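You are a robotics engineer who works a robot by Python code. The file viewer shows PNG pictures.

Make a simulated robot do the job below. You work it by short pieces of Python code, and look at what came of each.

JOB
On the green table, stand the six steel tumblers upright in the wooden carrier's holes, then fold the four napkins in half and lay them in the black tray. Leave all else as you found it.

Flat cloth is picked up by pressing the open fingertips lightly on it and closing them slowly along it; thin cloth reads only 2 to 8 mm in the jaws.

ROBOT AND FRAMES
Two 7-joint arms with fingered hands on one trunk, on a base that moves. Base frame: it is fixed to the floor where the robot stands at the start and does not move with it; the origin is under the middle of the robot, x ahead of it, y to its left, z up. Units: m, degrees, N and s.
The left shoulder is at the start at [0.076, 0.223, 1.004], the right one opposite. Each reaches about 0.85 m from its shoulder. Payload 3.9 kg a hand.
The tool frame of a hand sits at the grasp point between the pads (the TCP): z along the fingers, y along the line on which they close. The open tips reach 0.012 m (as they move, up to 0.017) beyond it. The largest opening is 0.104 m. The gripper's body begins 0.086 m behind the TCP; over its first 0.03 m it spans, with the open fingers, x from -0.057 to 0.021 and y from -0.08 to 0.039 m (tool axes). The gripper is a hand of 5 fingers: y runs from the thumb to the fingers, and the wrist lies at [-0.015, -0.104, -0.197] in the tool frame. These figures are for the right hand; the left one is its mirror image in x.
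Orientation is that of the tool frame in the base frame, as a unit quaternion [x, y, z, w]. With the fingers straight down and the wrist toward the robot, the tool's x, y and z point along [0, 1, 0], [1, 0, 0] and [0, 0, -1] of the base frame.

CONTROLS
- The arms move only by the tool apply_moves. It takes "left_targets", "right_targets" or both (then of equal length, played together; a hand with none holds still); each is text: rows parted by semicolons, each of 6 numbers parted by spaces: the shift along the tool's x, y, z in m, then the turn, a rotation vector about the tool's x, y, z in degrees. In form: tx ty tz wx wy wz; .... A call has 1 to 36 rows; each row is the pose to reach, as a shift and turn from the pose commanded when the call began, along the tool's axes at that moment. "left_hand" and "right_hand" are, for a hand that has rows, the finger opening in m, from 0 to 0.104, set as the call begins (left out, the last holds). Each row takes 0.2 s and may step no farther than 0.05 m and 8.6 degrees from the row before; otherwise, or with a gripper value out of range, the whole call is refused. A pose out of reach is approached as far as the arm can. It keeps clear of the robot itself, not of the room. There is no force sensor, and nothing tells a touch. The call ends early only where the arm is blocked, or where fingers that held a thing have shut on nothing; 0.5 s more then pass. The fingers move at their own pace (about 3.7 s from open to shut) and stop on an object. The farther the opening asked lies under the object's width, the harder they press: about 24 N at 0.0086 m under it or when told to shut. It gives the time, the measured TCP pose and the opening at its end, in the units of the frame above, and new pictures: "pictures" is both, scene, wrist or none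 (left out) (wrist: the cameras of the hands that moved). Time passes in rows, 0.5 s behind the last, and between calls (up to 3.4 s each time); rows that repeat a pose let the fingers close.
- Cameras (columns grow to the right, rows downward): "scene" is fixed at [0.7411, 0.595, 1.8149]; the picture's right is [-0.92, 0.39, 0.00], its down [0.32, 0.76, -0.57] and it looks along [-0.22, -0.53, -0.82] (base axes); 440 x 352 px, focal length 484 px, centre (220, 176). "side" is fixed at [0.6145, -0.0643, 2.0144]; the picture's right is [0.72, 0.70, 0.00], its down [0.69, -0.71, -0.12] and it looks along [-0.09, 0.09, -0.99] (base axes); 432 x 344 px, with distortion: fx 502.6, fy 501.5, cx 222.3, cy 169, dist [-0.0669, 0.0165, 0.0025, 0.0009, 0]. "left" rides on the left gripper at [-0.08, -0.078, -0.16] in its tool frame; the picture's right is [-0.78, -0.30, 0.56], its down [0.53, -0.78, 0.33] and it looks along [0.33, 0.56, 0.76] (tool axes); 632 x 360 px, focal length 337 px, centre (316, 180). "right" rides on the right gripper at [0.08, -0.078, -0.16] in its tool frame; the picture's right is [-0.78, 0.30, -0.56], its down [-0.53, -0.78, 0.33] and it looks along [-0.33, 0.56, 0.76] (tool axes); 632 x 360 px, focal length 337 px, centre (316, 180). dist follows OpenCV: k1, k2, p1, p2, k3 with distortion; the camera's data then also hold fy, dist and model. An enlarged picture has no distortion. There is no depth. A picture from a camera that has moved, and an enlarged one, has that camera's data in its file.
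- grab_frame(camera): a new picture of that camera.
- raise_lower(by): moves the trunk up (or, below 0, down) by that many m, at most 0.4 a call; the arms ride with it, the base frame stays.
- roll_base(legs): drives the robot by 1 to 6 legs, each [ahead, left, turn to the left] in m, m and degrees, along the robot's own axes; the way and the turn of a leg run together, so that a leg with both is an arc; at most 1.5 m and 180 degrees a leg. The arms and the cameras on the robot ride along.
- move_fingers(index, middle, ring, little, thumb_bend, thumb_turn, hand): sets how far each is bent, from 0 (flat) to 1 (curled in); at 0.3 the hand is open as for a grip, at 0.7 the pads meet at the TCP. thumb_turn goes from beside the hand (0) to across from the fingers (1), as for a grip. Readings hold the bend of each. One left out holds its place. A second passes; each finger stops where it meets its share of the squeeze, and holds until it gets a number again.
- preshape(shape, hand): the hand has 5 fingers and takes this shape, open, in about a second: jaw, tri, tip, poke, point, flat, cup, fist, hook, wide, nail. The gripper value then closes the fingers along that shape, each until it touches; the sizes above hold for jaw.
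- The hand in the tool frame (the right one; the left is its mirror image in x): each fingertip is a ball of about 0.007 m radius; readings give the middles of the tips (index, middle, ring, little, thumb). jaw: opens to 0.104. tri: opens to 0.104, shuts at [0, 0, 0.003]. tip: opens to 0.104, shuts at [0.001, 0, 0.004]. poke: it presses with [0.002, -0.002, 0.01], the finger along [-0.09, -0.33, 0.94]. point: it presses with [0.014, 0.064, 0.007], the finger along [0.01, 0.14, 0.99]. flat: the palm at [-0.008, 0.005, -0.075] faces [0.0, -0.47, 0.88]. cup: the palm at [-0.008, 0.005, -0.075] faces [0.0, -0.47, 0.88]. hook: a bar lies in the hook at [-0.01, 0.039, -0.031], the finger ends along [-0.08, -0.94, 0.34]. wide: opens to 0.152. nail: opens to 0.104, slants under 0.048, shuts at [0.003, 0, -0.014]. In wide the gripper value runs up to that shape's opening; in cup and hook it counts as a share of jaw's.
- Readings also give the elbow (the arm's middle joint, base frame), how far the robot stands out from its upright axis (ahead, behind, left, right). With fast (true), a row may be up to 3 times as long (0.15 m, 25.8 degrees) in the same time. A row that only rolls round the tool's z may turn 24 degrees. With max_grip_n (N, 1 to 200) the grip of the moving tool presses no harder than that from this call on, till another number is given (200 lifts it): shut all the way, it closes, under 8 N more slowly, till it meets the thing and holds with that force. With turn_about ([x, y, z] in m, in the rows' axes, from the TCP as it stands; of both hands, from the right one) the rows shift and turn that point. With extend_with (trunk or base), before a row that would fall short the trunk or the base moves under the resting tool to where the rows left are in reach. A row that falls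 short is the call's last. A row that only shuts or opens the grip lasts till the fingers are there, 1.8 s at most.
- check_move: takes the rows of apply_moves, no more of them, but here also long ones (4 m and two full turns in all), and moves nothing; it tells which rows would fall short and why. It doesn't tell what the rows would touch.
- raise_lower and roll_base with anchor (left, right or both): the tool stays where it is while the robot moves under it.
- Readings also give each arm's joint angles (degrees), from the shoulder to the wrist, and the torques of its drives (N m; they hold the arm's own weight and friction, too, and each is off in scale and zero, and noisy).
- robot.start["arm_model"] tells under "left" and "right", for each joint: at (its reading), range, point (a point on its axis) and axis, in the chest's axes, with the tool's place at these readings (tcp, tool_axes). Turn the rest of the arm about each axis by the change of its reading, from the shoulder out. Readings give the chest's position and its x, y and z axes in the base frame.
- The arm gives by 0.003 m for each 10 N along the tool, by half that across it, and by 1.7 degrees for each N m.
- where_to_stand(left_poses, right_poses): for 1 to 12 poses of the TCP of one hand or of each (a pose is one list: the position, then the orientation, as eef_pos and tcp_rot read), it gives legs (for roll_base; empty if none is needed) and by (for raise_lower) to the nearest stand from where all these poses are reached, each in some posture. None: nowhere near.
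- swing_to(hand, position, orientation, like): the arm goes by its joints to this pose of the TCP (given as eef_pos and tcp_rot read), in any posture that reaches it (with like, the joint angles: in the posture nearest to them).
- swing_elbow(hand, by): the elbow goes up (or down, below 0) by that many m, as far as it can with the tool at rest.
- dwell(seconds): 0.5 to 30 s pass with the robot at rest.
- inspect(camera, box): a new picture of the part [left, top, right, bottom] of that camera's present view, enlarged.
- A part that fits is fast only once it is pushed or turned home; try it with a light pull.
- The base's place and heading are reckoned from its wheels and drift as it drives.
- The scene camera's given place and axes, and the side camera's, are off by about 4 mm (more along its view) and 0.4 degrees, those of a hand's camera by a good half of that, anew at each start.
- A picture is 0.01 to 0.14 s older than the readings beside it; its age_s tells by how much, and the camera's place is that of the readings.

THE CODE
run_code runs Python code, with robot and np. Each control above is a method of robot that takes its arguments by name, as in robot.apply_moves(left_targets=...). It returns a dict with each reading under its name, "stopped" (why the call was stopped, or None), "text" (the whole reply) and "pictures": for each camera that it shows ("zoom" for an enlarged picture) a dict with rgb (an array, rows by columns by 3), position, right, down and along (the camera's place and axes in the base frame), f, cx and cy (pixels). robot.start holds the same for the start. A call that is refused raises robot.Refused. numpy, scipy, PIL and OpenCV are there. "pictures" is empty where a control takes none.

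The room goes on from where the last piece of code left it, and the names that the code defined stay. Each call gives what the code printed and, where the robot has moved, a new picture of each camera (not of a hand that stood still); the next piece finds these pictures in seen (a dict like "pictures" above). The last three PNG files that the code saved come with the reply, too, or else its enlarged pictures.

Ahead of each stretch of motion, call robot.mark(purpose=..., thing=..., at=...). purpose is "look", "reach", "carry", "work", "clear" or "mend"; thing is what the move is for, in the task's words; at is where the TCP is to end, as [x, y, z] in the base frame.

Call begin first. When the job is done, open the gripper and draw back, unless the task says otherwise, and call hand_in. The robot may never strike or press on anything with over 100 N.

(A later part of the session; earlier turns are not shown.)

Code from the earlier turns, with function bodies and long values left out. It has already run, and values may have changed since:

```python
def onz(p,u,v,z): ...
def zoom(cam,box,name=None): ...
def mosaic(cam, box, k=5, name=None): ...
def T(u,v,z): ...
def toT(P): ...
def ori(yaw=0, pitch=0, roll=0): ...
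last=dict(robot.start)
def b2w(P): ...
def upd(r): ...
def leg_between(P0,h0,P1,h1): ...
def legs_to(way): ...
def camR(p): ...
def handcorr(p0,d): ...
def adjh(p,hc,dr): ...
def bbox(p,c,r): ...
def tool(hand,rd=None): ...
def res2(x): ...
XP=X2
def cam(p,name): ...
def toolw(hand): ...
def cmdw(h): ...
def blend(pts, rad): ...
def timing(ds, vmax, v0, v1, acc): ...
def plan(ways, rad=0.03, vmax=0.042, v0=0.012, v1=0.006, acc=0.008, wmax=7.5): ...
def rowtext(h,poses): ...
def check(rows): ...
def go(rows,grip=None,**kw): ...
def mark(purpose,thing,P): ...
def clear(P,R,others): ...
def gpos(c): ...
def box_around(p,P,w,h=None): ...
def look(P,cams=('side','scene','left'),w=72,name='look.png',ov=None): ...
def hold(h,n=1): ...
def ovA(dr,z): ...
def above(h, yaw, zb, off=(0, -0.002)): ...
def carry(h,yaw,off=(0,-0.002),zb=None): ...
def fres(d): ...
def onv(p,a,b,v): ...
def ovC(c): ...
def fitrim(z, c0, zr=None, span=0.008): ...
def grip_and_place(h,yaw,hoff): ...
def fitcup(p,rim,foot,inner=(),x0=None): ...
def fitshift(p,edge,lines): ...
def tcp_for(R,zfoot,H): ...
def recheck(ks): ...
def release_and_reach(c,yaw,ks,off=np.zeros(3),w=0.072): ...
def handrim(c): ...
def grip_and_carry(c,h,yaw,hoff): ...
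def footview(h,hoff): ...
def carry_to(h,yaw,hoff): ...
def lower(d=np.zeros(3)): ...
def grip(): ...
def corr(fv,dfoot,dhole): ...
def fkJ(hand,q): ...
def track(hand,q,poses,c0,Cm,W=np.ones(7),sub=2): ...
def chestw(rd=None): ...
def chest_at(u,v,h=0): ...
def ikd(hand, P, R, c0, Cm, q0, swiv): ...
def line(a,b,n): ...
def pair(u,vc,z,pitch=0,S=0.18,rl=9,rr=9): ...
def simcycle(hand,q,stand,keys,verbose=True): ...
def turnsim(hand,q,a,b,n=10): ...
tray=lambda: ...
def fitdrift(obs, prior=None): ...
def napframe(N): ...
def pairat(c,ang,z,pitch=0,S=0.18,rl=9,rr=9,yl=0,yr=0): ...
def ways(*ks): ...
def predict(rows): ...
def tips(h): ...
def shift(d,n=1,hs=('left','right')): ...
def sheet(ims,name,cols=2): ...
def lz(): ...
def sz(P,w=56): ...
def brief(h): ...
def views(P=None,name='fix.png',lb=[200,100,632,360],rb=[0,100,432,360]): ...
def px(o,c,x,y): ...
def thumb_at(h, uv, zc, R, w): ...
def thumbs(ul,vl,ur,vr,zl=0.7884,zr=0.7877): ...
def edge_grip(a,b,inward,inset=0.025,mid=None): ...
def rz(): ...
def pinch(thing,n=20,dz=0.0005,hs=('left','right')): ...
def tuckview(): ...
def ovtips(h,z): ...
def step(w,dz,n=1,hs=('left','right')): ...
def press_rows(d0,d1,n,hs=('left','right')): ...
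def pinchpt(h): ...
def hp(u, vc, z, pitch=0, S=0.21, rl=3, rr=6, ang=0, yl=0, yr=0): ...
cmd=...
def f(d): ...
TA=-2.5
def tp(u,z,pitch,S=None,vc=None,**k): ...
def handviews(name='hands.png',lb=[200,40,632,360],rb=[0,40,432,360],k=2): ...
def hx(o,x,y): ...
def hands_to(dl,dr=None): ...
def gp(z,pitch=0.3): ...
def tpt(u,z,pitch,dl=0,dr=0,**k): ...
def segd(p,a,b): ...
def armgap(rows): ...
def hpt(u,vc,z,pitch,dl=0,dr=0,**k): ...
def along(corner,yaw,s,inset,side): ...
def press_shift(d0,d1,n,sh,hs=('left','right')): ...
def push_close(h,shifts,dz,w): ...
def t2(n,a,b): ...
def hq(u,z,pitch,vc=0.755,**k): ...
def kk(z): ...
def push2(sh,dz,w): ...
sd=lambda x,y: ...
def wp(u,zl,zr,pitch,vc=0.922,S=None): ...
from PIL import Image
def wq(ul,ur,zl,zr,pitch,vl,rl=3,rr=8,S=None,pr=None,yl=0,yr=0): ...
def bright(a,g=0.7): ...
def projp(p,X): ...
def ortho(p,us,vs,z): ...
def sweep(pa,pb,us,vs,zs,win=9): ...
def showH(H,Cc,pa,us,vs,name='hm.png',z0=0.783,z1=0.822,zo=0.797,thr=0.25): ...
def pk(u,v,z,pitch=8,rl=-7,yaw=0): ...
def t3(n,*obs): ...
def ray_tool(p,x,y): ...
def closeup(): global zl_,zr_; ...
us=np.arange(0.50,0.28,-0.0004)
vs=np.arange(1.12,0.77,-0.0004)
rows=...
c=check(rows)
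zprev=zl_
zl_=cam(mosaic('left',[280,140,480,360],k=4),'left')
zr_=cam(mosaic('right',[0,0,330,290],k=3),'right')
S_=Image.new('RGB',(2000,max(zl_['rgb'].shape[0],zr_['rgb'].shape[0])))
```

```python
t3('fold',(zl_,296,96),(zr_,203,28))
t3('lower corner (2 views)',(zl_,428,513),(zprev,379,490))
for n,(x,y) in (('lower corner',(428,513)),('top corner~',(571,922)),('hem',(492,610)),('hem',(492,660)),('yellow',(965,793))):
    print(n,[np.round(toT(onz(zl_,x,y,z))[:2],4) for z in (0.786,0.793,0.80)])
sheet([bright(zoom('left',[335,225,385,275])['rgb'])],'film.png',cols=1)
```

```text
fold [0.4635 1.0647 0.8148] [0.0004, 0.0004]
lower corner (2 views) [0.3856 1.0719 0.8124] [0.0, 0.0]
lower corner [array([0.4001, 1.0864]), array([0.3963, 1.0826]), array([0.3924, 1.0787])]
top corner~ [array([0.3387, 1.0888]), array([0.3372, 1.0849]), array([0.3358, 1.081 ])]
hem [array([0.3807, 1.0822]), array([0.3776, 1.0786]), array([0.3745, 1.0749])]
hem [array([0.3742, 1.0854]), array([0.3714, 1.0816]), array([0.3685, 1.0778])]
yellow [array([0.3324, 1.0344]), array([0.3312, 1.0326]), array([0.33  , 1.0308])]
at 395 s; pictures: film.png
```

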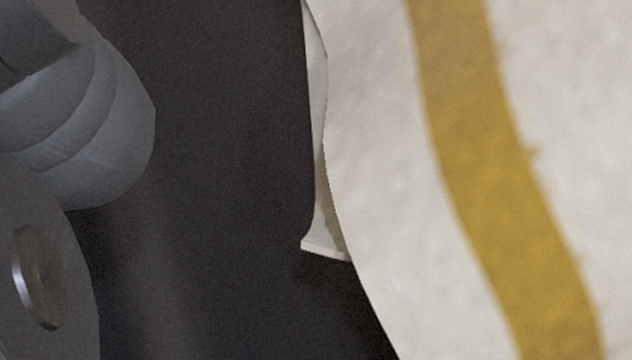

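```python
PK=np.array([-0.001,0.0012,0.0031])
w1=plan({'left':[pk(0.435,1.062,0.832,17,rl=-3),pk(0.453,1.056,0.824,22,rl=-2)]},rad=0.01,vmax=0.02,v0=0.01,v1=0.008,acc=0.006)['left']
rows={'left':w1+[pk(0.457,1.056,0.814,22,rl=-2),pk(0.461,1.056,0.803,22,rl=-2),pk(0.4625,1.056,0.796,22,rl=-2),pk(0.4625,1.056,0.7932,22,rl=-2)]}
c=check(rows); print(c[:100]); predict(rows); assert c.startswith('every')
mark('work','white napkin',T(0.4625,1.056,0.794))
r=go(rows); print(np.round(tips('left')[0],4), last['left_fingertips'][0], last['left_bend'])
zl_=cam(mosaic('left',[280,140,480,360],k=4),'left'); zr_=cam(mosaic('right',[0,0,330,290],k=3),'right')
S_=Image.new('RGB',(2000,max(zl_['rgb'].shape[0],zr_['rgb'].shape[0]))); S_.paste(Image.fromarray(bright(zl_['rgb'],0.85)),(0,0)); S_.paste(Image.fromarray(bright(zr_['rgb'],0.85)),(1000,0)); S_.save('film2.png')
```

```text
every row is in reach
left 9 rows, margin J4 25 elbow end [-0.    1.01  0.99] elbow vmax 1.044 wrist vmax 1.080
left 9 rows; at [0.4613 1.0565 0.7965] off [ 0.9 -0.7  0.8] deg 0.14 w 0.0 q [62.2, 9.7, -15.2, 27.7, 37.9, -27.6, -25.3] elbow [-0.006  1.015  0.987]
["left joints allow a turn about the tool's z of: [0.0, 0.0]"]
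[0.4634 1.0534 0.7935] [-0.0031, 0.0009, 0.0035] [0.71, 0.93, 0.95, 0.96, 1.0, 1.0]
at 397 s; pictures: scene, left, side, film2.png
```

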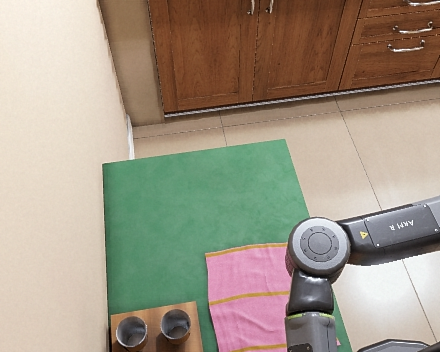

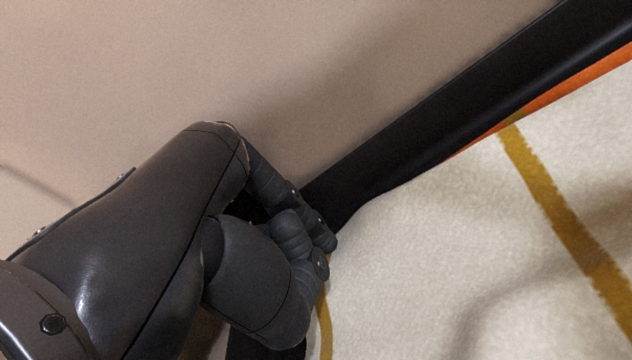

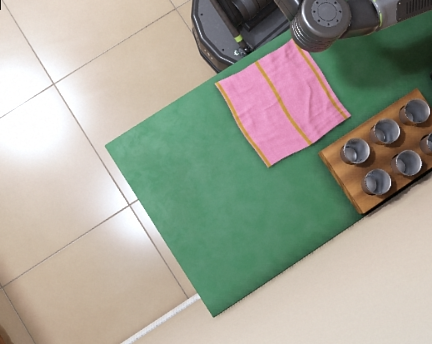

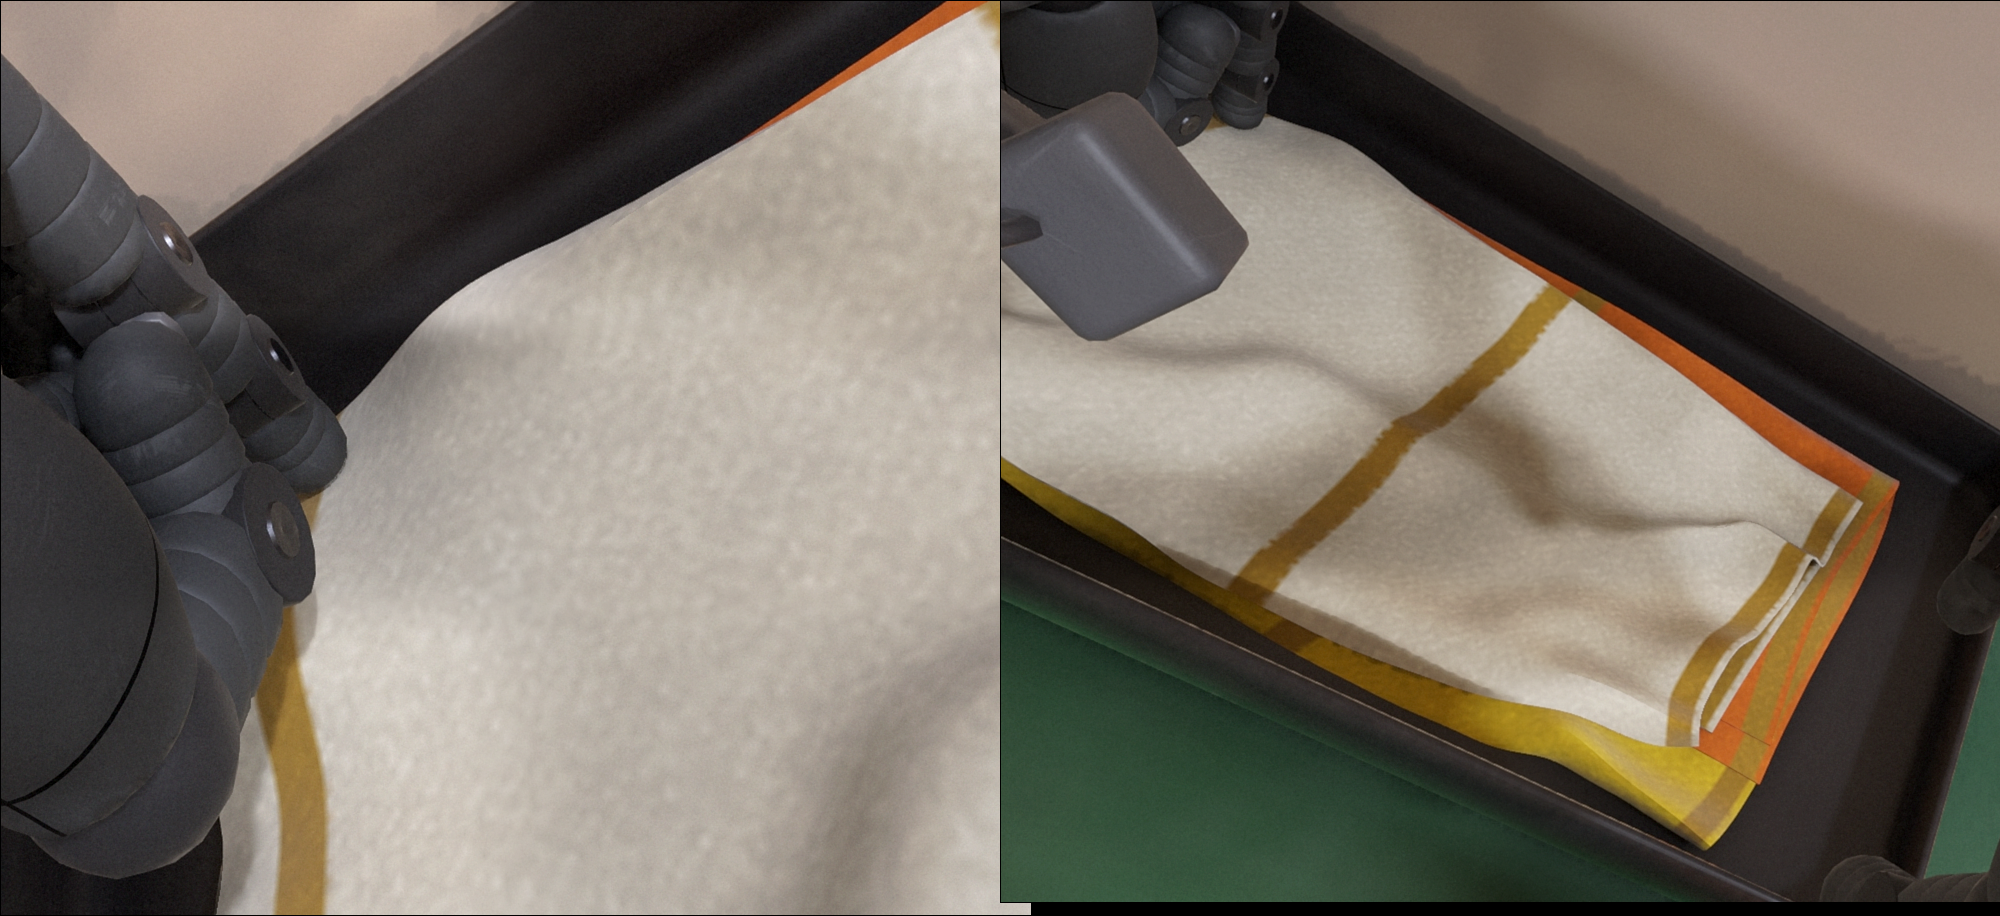

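```python
rows=plan({'left':[pk(0.458,1.056,0.825,20,rl=-2),pk(0.40,1.066,0.855,8,rl=-4),pk(0.372,1.066,0.865,4,rl=-4)]},rad=0.02,vmax=0.028,v0=0.012,v1=0.008,acc=0.008)
c=check(rows); print(c[:100]); predict(rows); assert c.startswith('every')
mark('clear','white napkin',rows['left'][-1][0])
r=go(rows)
zprev=zl_
zl_=cam(mosaic('left',[280,120,500,360],k=4),'left'); zr_=cam(mosaic('right',[0,0,330,290],k=3),'right')
S_=Image.new('RGB',(2000,max(zl_['rgb'].shape[0],zr_['rgb'].shape[0]))); S_.paste(Image.fromarray(bright(zl_['rgb'],0.85)),(0,0)); S_.paste(Image.fromarray(bright(zr_['rgb'],0.85)),(1000,0)); S_.save('film2.png')
```

```text
every row is in reach
left 6 rows, margin J4 30 elbow end [-0.04  1.06  0.97] elbow vmax 1.059 wrist vmax 1.073
left 6 rows; at [0.3702 1.067  0.868 ] off [-0.4  0.2 -0.1] deg 0.38 w 0.0 q [56.6, 18.4, -17.7, 63.1, 26.5, -70.3, -5.1] elbow [-0.037  1.059  0.967]
["left joints allow a turn about the tool's z of: [50.0, -90.0]"]
at 399 s; pictures: scene, left, side, film2.png
```

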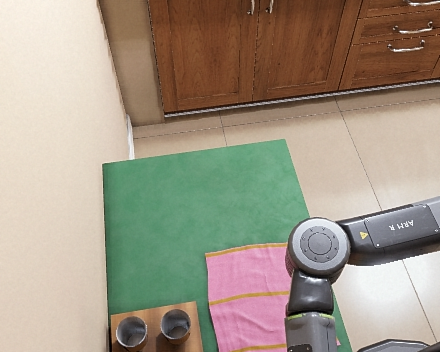

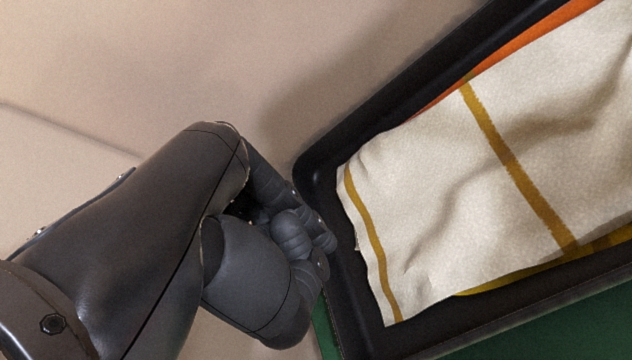

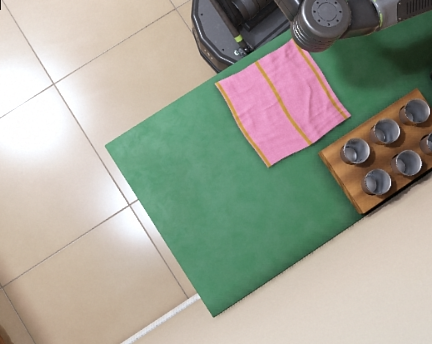

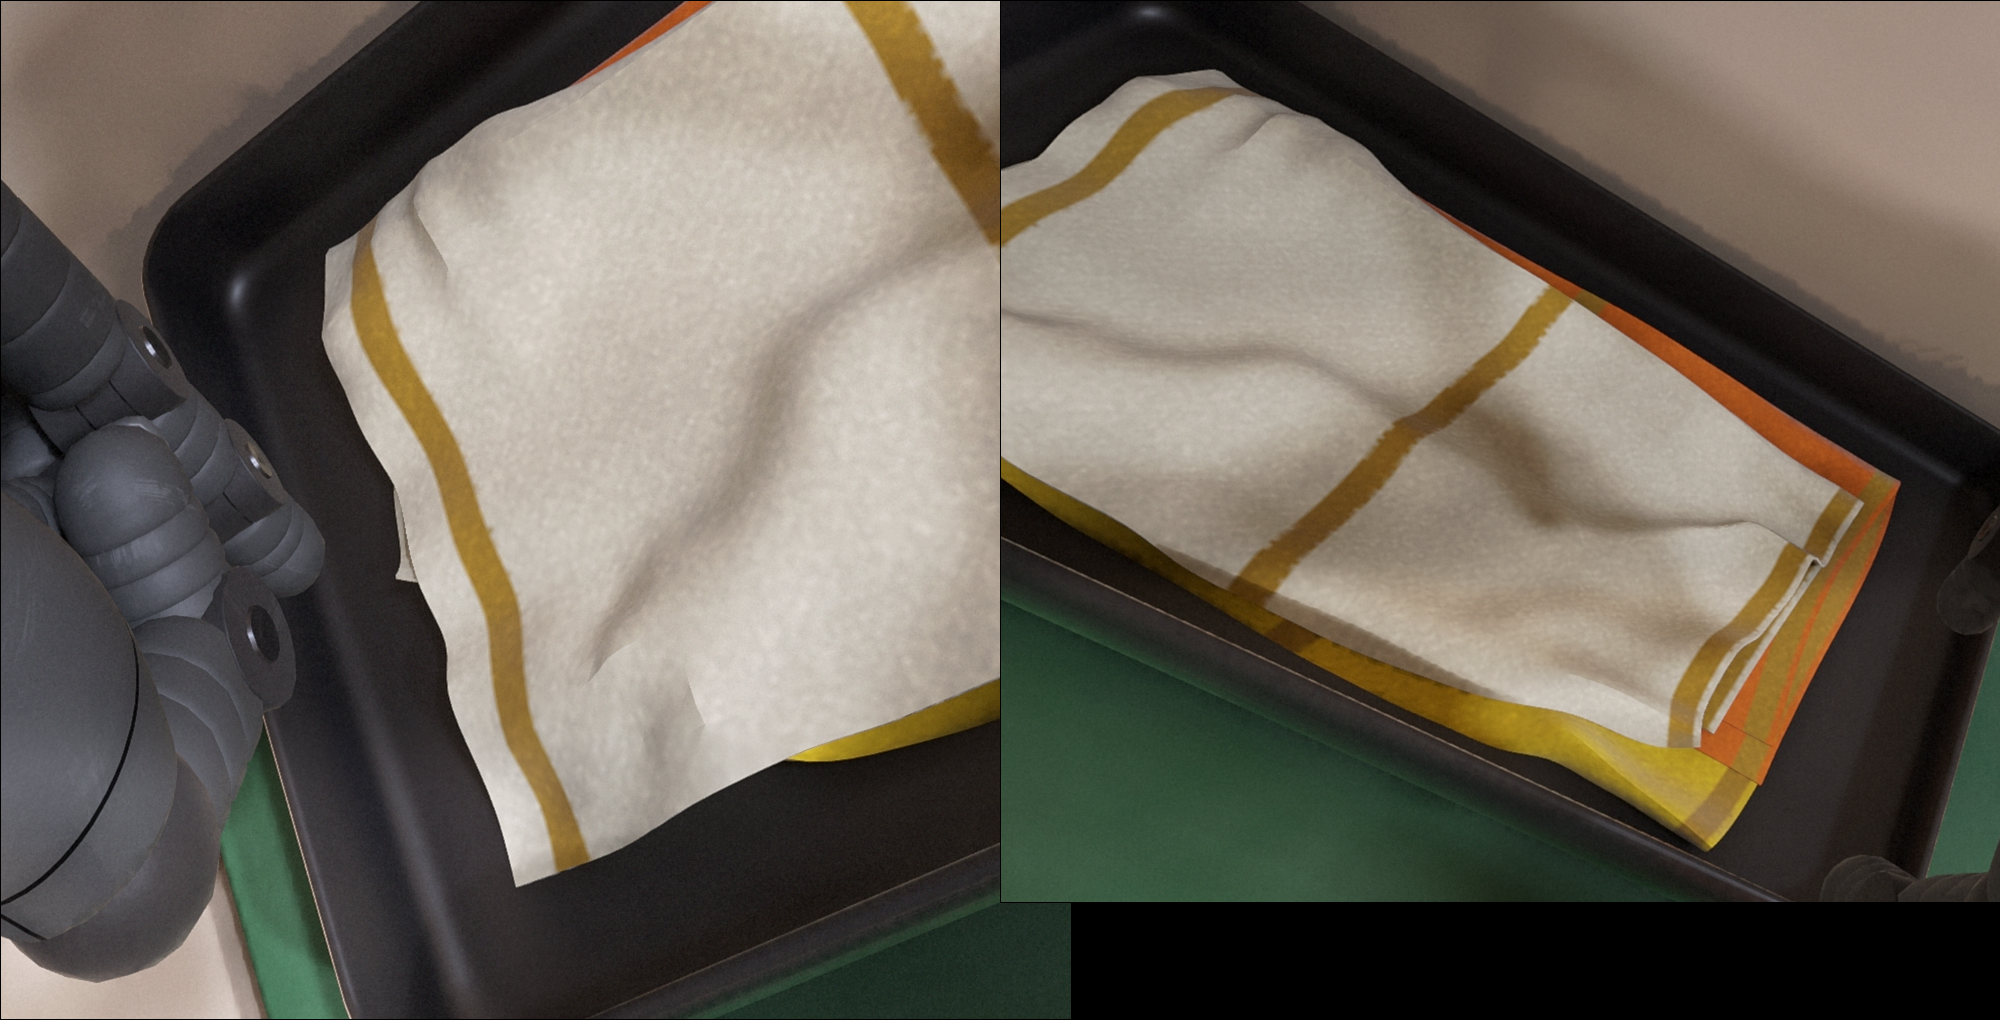

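```python
t3('old crest',(zl_,327,250),(zr_,215,70))
t3('bend',(zl_,323,335),(zr_,137,77))
t3('hem low',(zl_,395,487),(zr_,37,155))
for n,(x,y) in (('lower corner',(396,577)),('top corner',(516,886)),('yellow',(787,759))):
    print(n,[np.round(toT(onz(zl_,x,y,z))[:2],4) for z in (0.786,0.793,0.80)])
print(last['left_fingertips'][0])
```

```text
old crest [0.4692 1.0652 0.7969] [0.0012, 0.0012]
bend [0.4479 1.073  0.8008] [0.001, 0.001]
hem low [0.4117 1.0753 0.7938] [0.0005, 0.0005]
lower corner [array([0.3995, 1.0864]), array([0.3959, 1.0832]), array([0.3922, 1.0799])]
top corner [array([0.337 , 1.0885]), array([0.3352, 1.0851]), array([0.3334, 1.0818])]
yellow [array([0.334 , 1.0353]), array([0.3323, 1.0336]), array([0.3305, 1.0318])]
[-0.0021, 0.0011, 0.0033]
at 399 s; pictures: none, as the robot has not moved
```

```python
print(XP.keys()); print({k:np.round(toT(v),4) for k,v in XP.items() if k.startswith('p')})
cP=np.array([0.149,0.436]); aP=-1.5
for rl,rr in ((6,8),(3,8),(9,8),(0,8)):
    ks=[hp(0.20,0.86,0.93,4,S=0.22,rl=3,rr=8,ang=TA),pairat((0.15,0.52),aP,0.88,0.3,0.219,rl,rr),pairat(cP,aP,0.802,0.3,0.219,rl,rr)]
    rows=plan(ways(*ks)); print(rl,rr); predict(rows); print(check(rows)[:400])
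```

```text
dict_keys(['yFR', 'yFL', 'pFR', 'pFL', 'cFR', 'cNR', 'tFR', 'A', 'B', 'C', 'D', 'E', 'F', 'n1', 'f1'])
{'pFR': array([0.2723, 0.3083, 0.7887]), 'pFL': array([0.2768, 0.5557, 0.7875])}
6 8
left 20 rows, margin J2 3 elbow end [-0.1   0.82  0.88] elbow vmax 1.073 wrist vmax 1.068
right 20 rows, margin J4 8 elbow end [-0.19  0.16  1.14] elbow vmax 0.486 wrist vmax 0.781
cameras apart 0.084
every row is in reach
3 8
left 20 rows, margin J2 2 elbow end [-0.1   0.82  0.89] elbow vmax 1.073 wrist vmax 1.068
right 20 rows, margin J4 8 elbow end [-0.19  0.16  1.14] elbow vmax 0.486 wrist vmax 0.781
cameras apart 0.084
every row is in reach
9 8
left 20 rows, margin J2 4 elbow end [-0.11  0.83  0.88] elbow vmax 1.073 wrist vmax 1.068
right 20 rows, margin J4 8 elbow end [-0.19  0.16  1.14] elbow vmax 0.486 wrist vmax 0.781
cameras apart 0.084
every row is in reach
0 8
left 20 rows, margin J2 1 elbow end [-0.09  0.81  0.9 ] elbow vmax 1.073 wrist vmax 1.068
right 20 rows, margin J4 8 elbow end [-0.19  0.16  1.14] elbow vmax 0.486 wrist vmax 0.781
cameras apart 0.075
every row is in reach
at 399 s; pictures: scene, side
```

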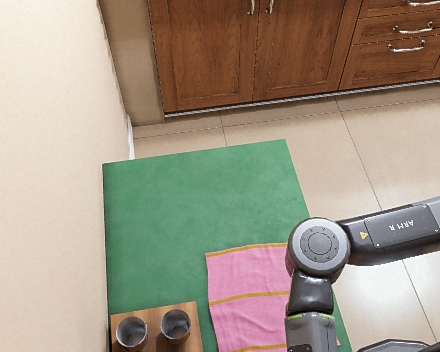

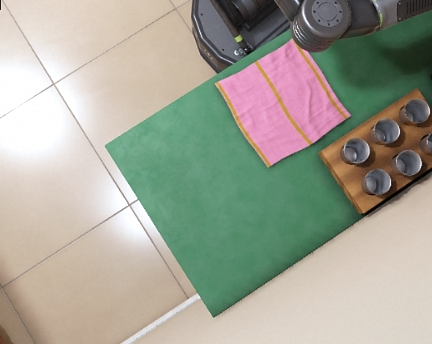

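```python
mark('reach','pink napkin',T(0.15,0.546,0.802))
r=upd(robot.preshape(shape='tip',hand='left')); print(r['stopped'],last['left_gripper_width'],np.round(tips('left')[[0,4]],3) if isinstance(tips('left'),np.ndarray) else tips('left'))
cmd['left']=tool('left')
k1={'left':(T(0.29,1.0,0.905),ori(TA,4,-3)),'right':(T(0.255,0.775,0.91),ori(TA,4,8))}
ks=[k1,pairat((0.185,0.70),aP,0.905,2,0.226,6,8),pairat((0.152,0.47),aP,0.865,0.3,0.226,6,8),pairat(cP,aP,0.803,0.3,0.224,6,8)]
rows=plan(ways(*ks),rad=0.04,vmax=0.045); predict(rows); c=check(rows); print(c[:300])
```

```text
None 0.0973 [[0.428 1.064 0.869]
 [0.316 1.069 0.861]]
left 18 rows, margin J2 3 elbow end [-0.11  0.82  0.88] elbow vmax 1.063 wrist vmax 1.068
right 18 rows, margin J4 10 elbow end [-0.2   0.16  1.14] elbow vmax 0.487 wrist vmax 0.781
cameras apart 0.089
every row is in reach
at 400 s; pictures: scene, left, side
```

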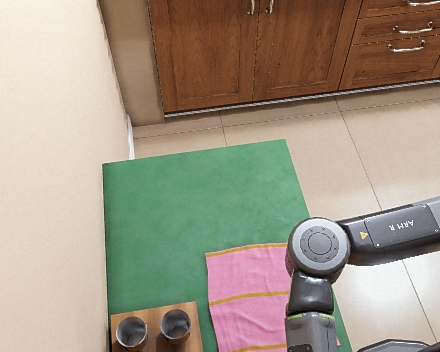

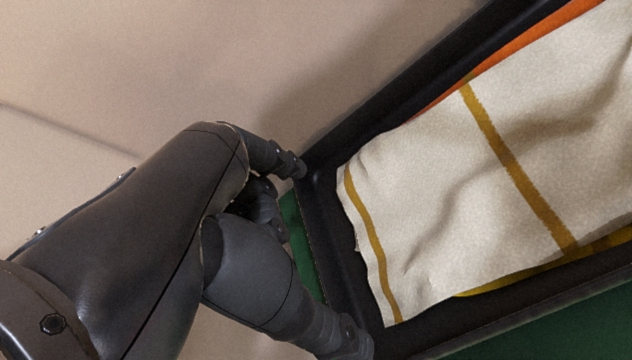

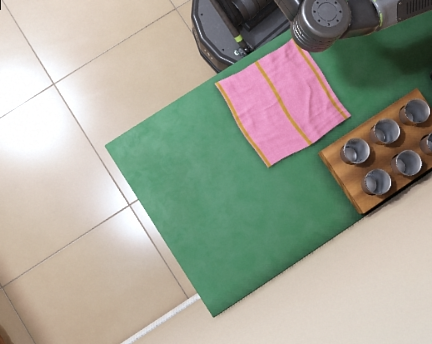

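```python
r=go(rows,{'left':0.07,'right':0.07})
print(np.round(tips('left')[[0,4]],4)); print(np.round(tips('right')[[0,4]],4))
hv=handviews(lb=[200,0,632,360],rb=[0,0,432,360])
```

```text
left 18 rows; at [0.1537 0.5474 0.801 ] off [ 1.6 -1.  -2. ] deg 0.19 w 0.0696 q [64.5, -10.2, -88.1, 84.6, 23.8, -84.6, 86.1] elbow [0.005 0.887 0.985]
right 18 rows; at [0.1461 0.3247 0.8038] off [0.2 0.6 0.8] deg 0.27 w 0.0683 q [82.9, 97.2, -109.1, 119.4, -134.0, 31.8, -121.6] elbow [-0.195  0.156  1.138]
["left joints allow a turn about the tool's z of: [130.0, -30.0]", "right joints allow a turn about the tool's z of: [320.0, -10.0]"]
[[0.196  0.546  0.7975]
 [0.1102 0.5481 0.7979]]
[[0.188  0.3245 0.8   ]
 [0.1028 0.3267 0.8008]]
at 405 s; pictures: scene, right, left, side, hands.png
```

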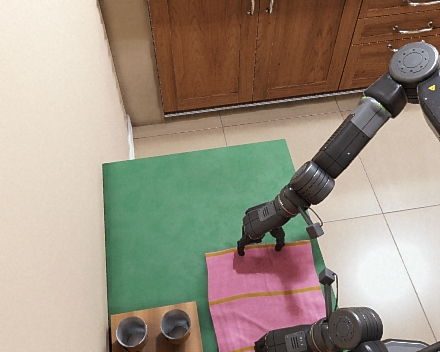

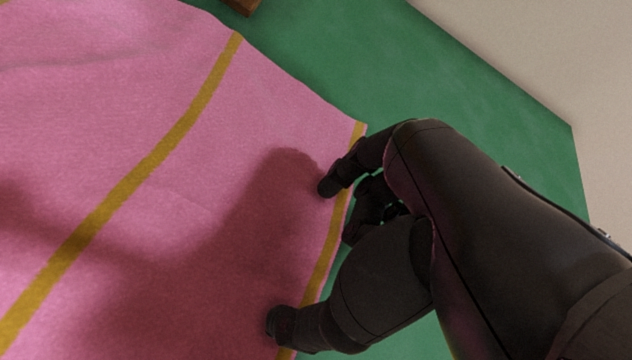

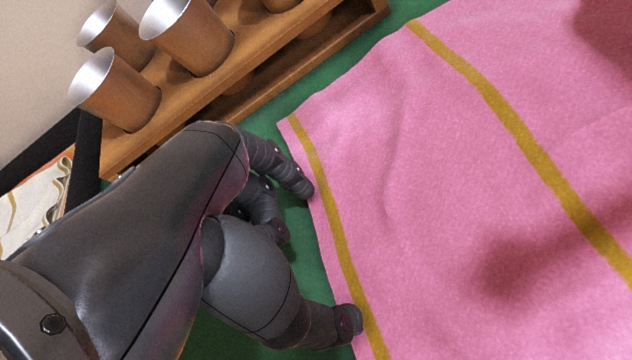

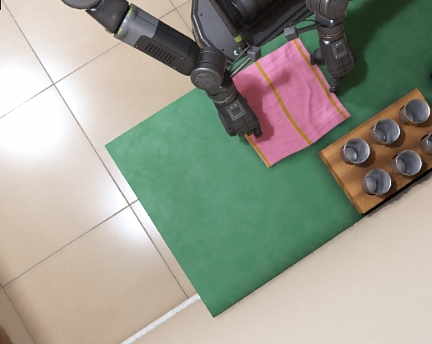

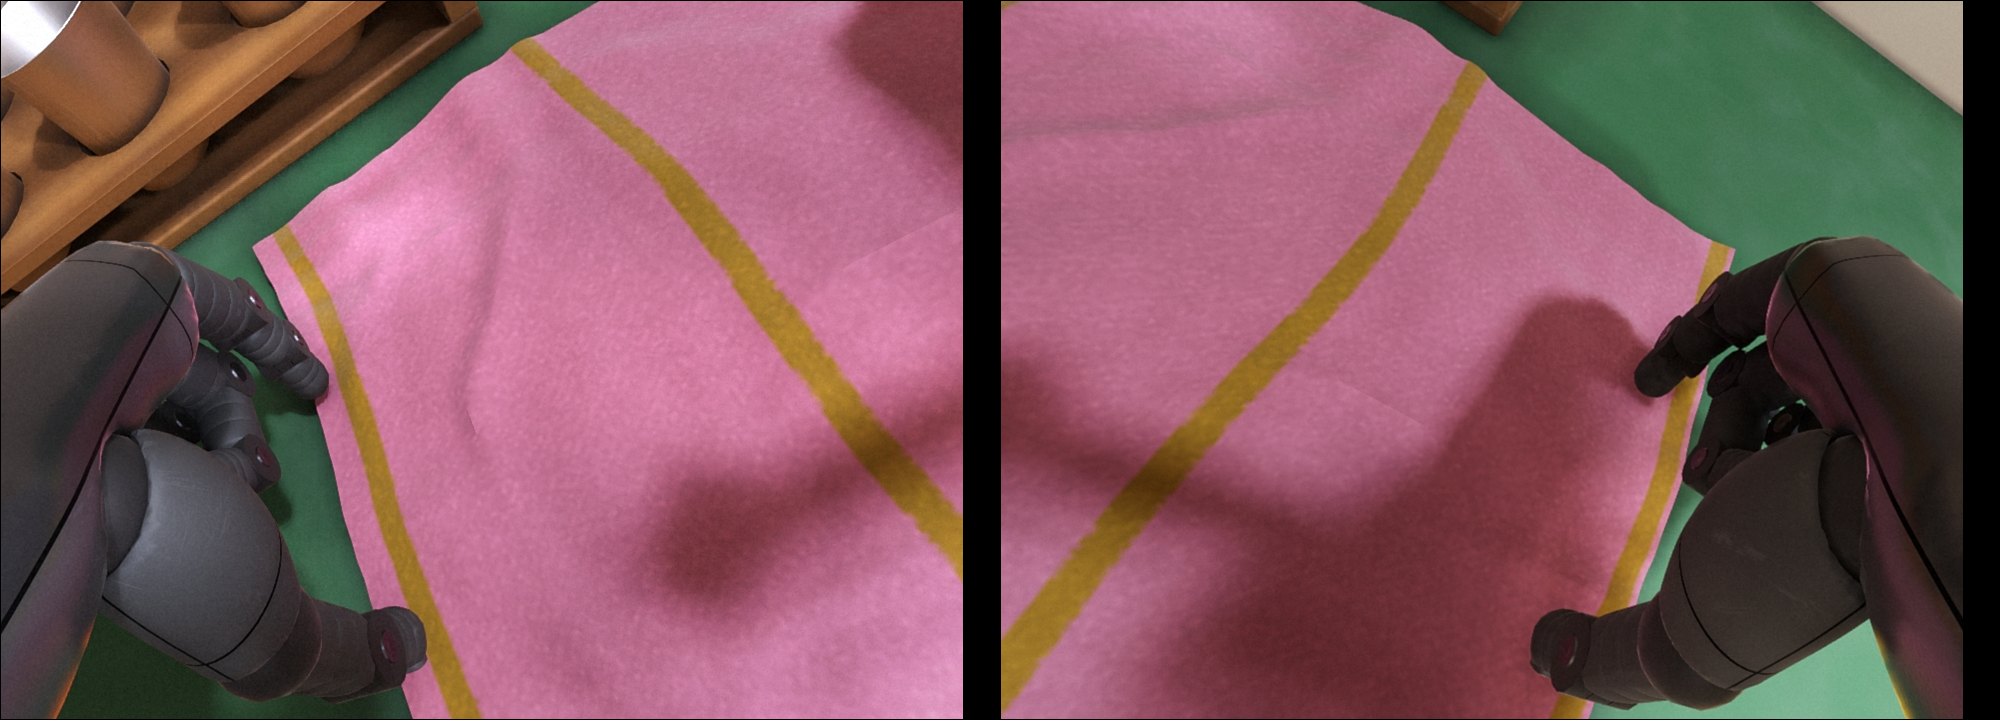

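```python
for n,(x,y) in (('FL',(254,246)),('L hem idx',(318,410)),('L hem mid',(345,520)),('L hem th',(368,600)),('L hem th2',(411,715)),('FR',(1734,249)),('R hem idx',(1697,395)),('R hem mid',(1668,520)),('R hem th',(1640,590)),('R hem th2',(1590,712))):
    print(n,[np.round(toT(onz(*hx(hv,x,y),z))[:2],4) for z in (0.782,0.786,0.79)])
t2('far stripe',hx(hv,519,43),hx(hv,1477,68))
sd=cam(mosaic('side',[200,25,365,180],k=6),'side'); Image.fromarray(sd['rgb']).save('sd.png')
tv=mosaic('left',[0,130,100,290],k=6); Image.fromarray(bright(tv['rgb'],0.8)).save('tv.png')
```

```text
FL [array([0.2803, 0.5537]), array([0.2758, 0.5522]), array([0.2714, 0.5507])]
L hem idx [array([0.194 , 0.5528]), array([0.1914, 0.5513]), array([0.1888, 0.5498])]
L hem mid [array([0.1538, 0.5572]), array([0.1521, 0.5557]), array([0.1504, 0.5541])]
L hem th [array([0.1286, 0.559 ]), array([0.1274, 0.5574]), array([0.1262, 0.5558])]
L hem th2 [array([0.0967, 0.5585]), array([0.0962, 0.5569]), array([0.0957, 0.5553])]
FR [array([0.2754, 0.3035]), array([0.2711, 0.3052]), array([0.2667, 0.307 ])]
R hem idx [array([0.2004, 0.3022]), array([0.1976, 0.304 ]), array([0.1948, 0.3058])]
R hem mid [array([0.1518, 0.3005]), array([0.1501, 0.3023]), array([0.1484, 0.3041])]
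R hem th [array([0.1275, 0.3034]), array([0.1263, 0.3052]), array([0.1251, 0.3069])]
R hem th2 [array([0.0918, 0.3081]), array([0.0913, 0.3097]), array([0.0908, 0.3114])]
far stripe [0.2798 0.4268 0.7879] [0.0004, 0.0004]
at 405 s; pictures: sd.png, tv.png
```

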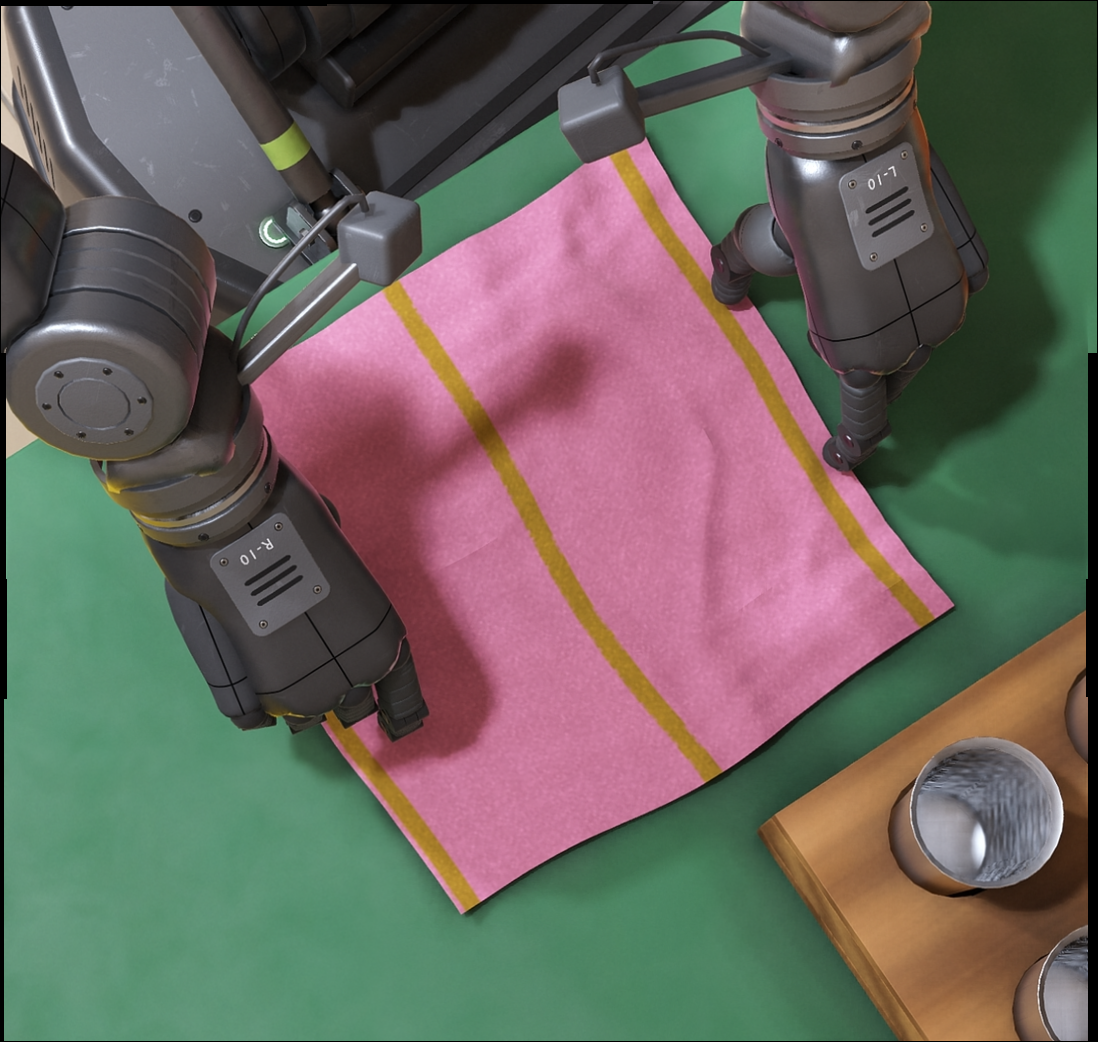

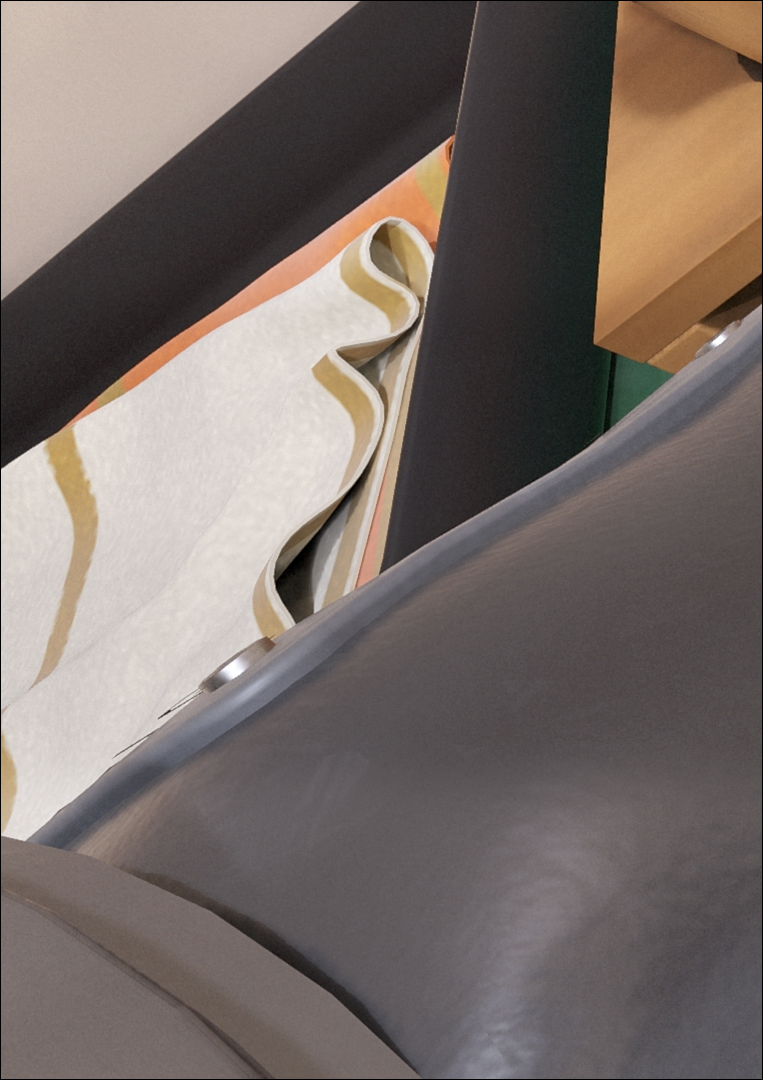

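```python
Rl=ori(-3.0,0.3,-6); Rr=ori(-1.8,0.3,8)
tgt={}
for h,Rn,c in (('left',Rl,(0.1535,0.5405)),('right',Rr,(0.147,0.319))):
    P,R=toolw(h); m=T(*((tips(h)[0]+tips(h)[4])/2)); off=R.T@(m-P)
    Pn=T(c[0],c[1],0)-Rn@off; Pn[2]=0.791; tgt[h]=(Pn,Rn); print(h,toT(Pn),off)
rows={h:[(np.r_[tgt[h][0][:2],0.799],tgt[h][1]),(np.r_[tgt[h][0][:2],0.7945],tgt[h][1]),tgt[h]] for h in tgt}
c=check(rows); print(c[:200]); predict(rows); assert c.startswith('every')
mark('reach','pink napkin',tgt['left'][0])
r=go(rows)
print(np.round(tips('left')[[0,4]],4)); print(np.round(tips('right')[[0,4]],4))
hv=handviews(lb=[200,0,632,360],rb=[0,0,432,360])
```

```text
left [0.1541 0.5408 0.791 ] [ 0.     -0.0006  0.0033]
right [0.1477 0.318  0.791 ] [ 0.0005 -0.0008  0.0035]
every row is in reach
left 3 rows, margin J2 12 elbow end [0.   0.88 0.98] elbow vmax 0.881 wrist vmax 0.582
right 3 rows, margin J4 26 elbow end [-0.19  0.15  1.13] elbow vmax 0.153 wrist vmax 0.279
cameras apart 0.099
left 3 rows; at [0.1557 0.5397 0.7919] off [ 1.3 -1.4  0.9] deg 0.3 w 0.0696 q [63.8, -11.2, -88.6, 81.9, 23.5, -82.2, 84.9] elbow [0.002 0.881 0.982]
right 3 rows; at [0.147  0.3194 0.7919] off [-0.4  1.5  0.9] deg 0.25 w 0.0683 q [82.0, 96.2, -110.4, 117.5, -136.2, 29.7, -119.5] elbow [-0.19   0.156  1.137]
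["left joints allow a turn about the tool's z of: [130.0, -20.0]", "right joints allow a turn about the tool's z of: [320.0, -10.0]"]
[[0.198  0.5374 0.7883]
 [0.1119 0.5422 0.7885]]
[[0.1889 0.3188 0.788 ]
 [0.1036 0.3219 0.789 ]]
at 406 s; pictures: scene, right, left, side, hands.png
```

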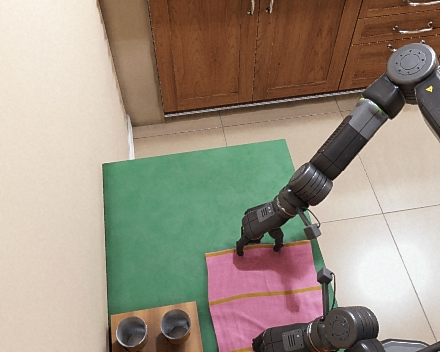

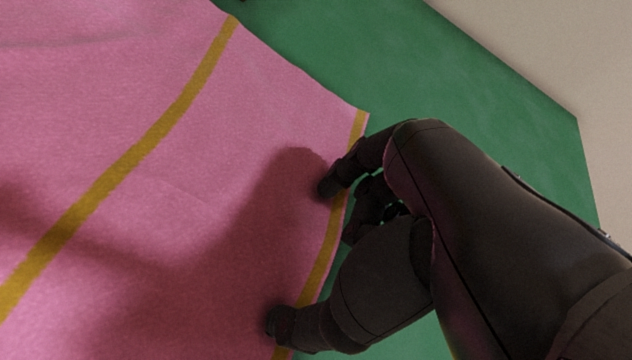

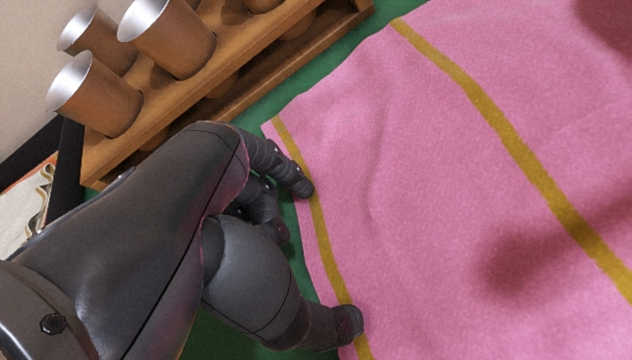

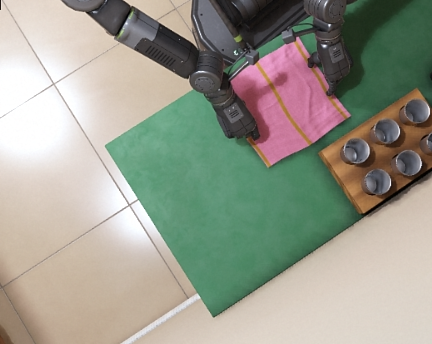

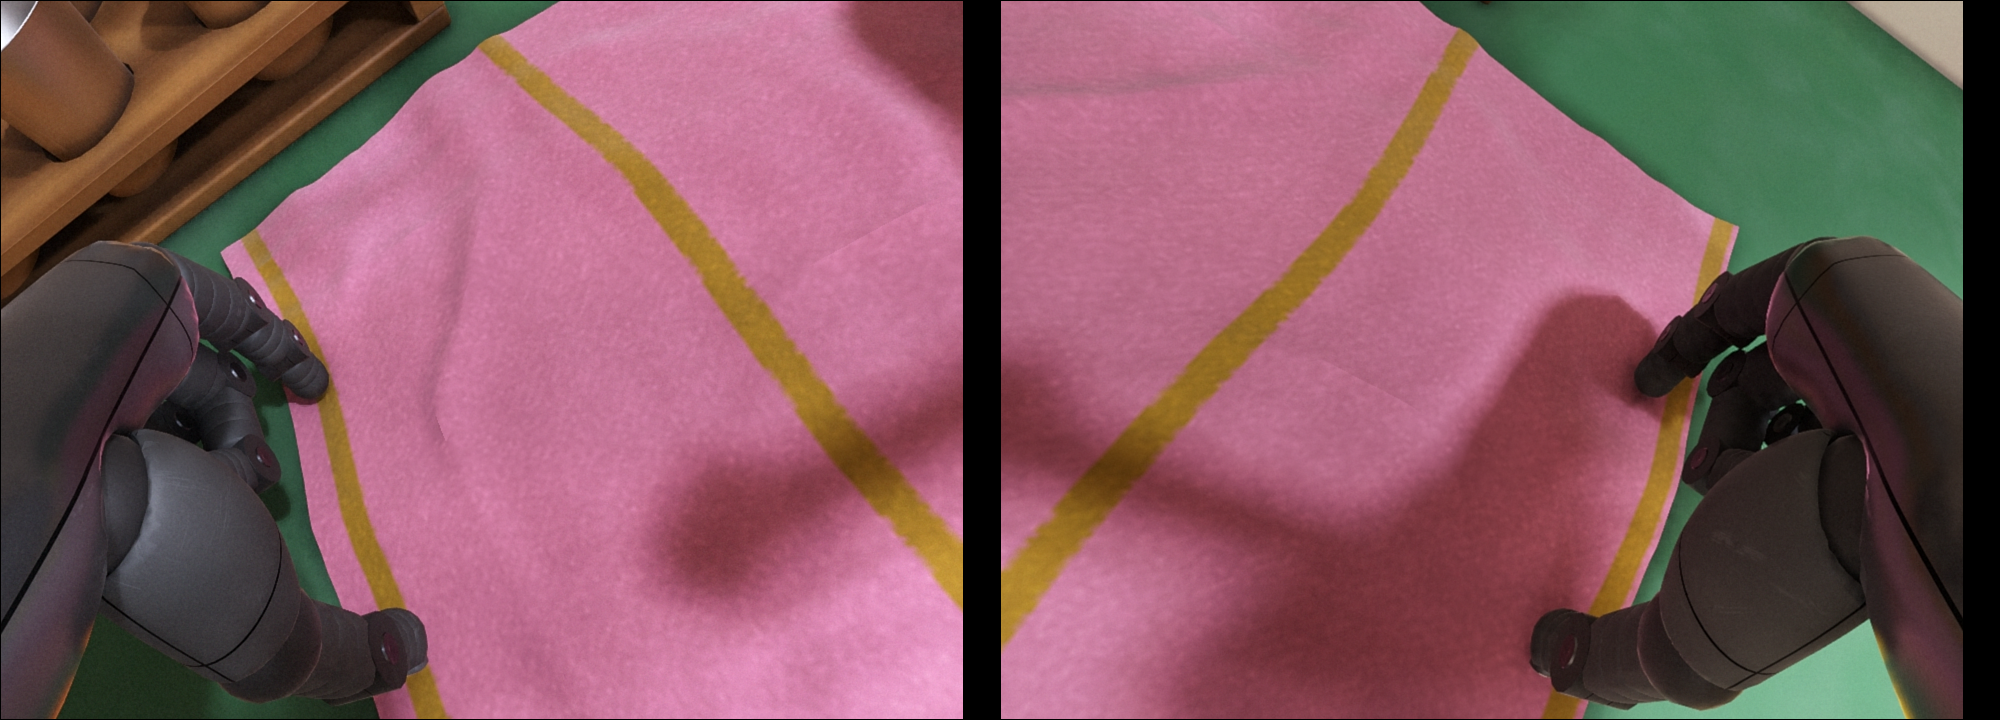

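```python
hv0=hv; sd0=sd
mark('work','pink napkin',tgt['left'][0])
r=go(press_rows(0.0018,0.0025,5),{'left':0.035,'right':0.032})
print(np.round(tips('left')[[0,4]],4)); print(np.round(tips('right')[[0,4]],4))
hv=handviews(lb=[200,0,632,360],rb=[0,0,432,360])
sd=cam(mosaic('side',[200,25,365,180],k=6),'side'); Image.fromarray(sd['rgb']).save('sd.png')
```

```text
STOPPED: stopped in row 4 (right hand): the held thing left the tool; the commanded pose is now the measured one
  command reset
left 5 rows; at [0.1546 0.5379 0.7918] off [-0.2 -2.9  2.4] deg 0.46 w 0.0311 q [63.7, -11.5, -88.4, 81.8, 23.9, -82.2, 84.5] elbow [0.002 0.879 0.982]
  command reset
right 5 rows; at [0.1474 0.3201 0.7926] off [0.2 2.1 3.2] deg 0.33 w 0.0336 q [81.9, 96.2, -110.2, 117.6, -135.8, 29.9, -119.7] elbow [-0.19   0.156  1.137]
["left joints allow a turn about the tool's z of: [130.0, -20.0]", "right joints allow a turn about the tool's z of: [320.0, -10.0]", 'stopped in row 4 (right hand): the held thing left the tool; the commanded pose is now the measured one']
[[0.1673 0.536  0.7904]
 [0.1314 0.538  0.7895]]
[[0.1716 0.3197 0.7885]
 [0.1229 0.3213 0.79  ]]
at 409 s; pictures: scene, right, left, side, hands.png, sd.png
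```

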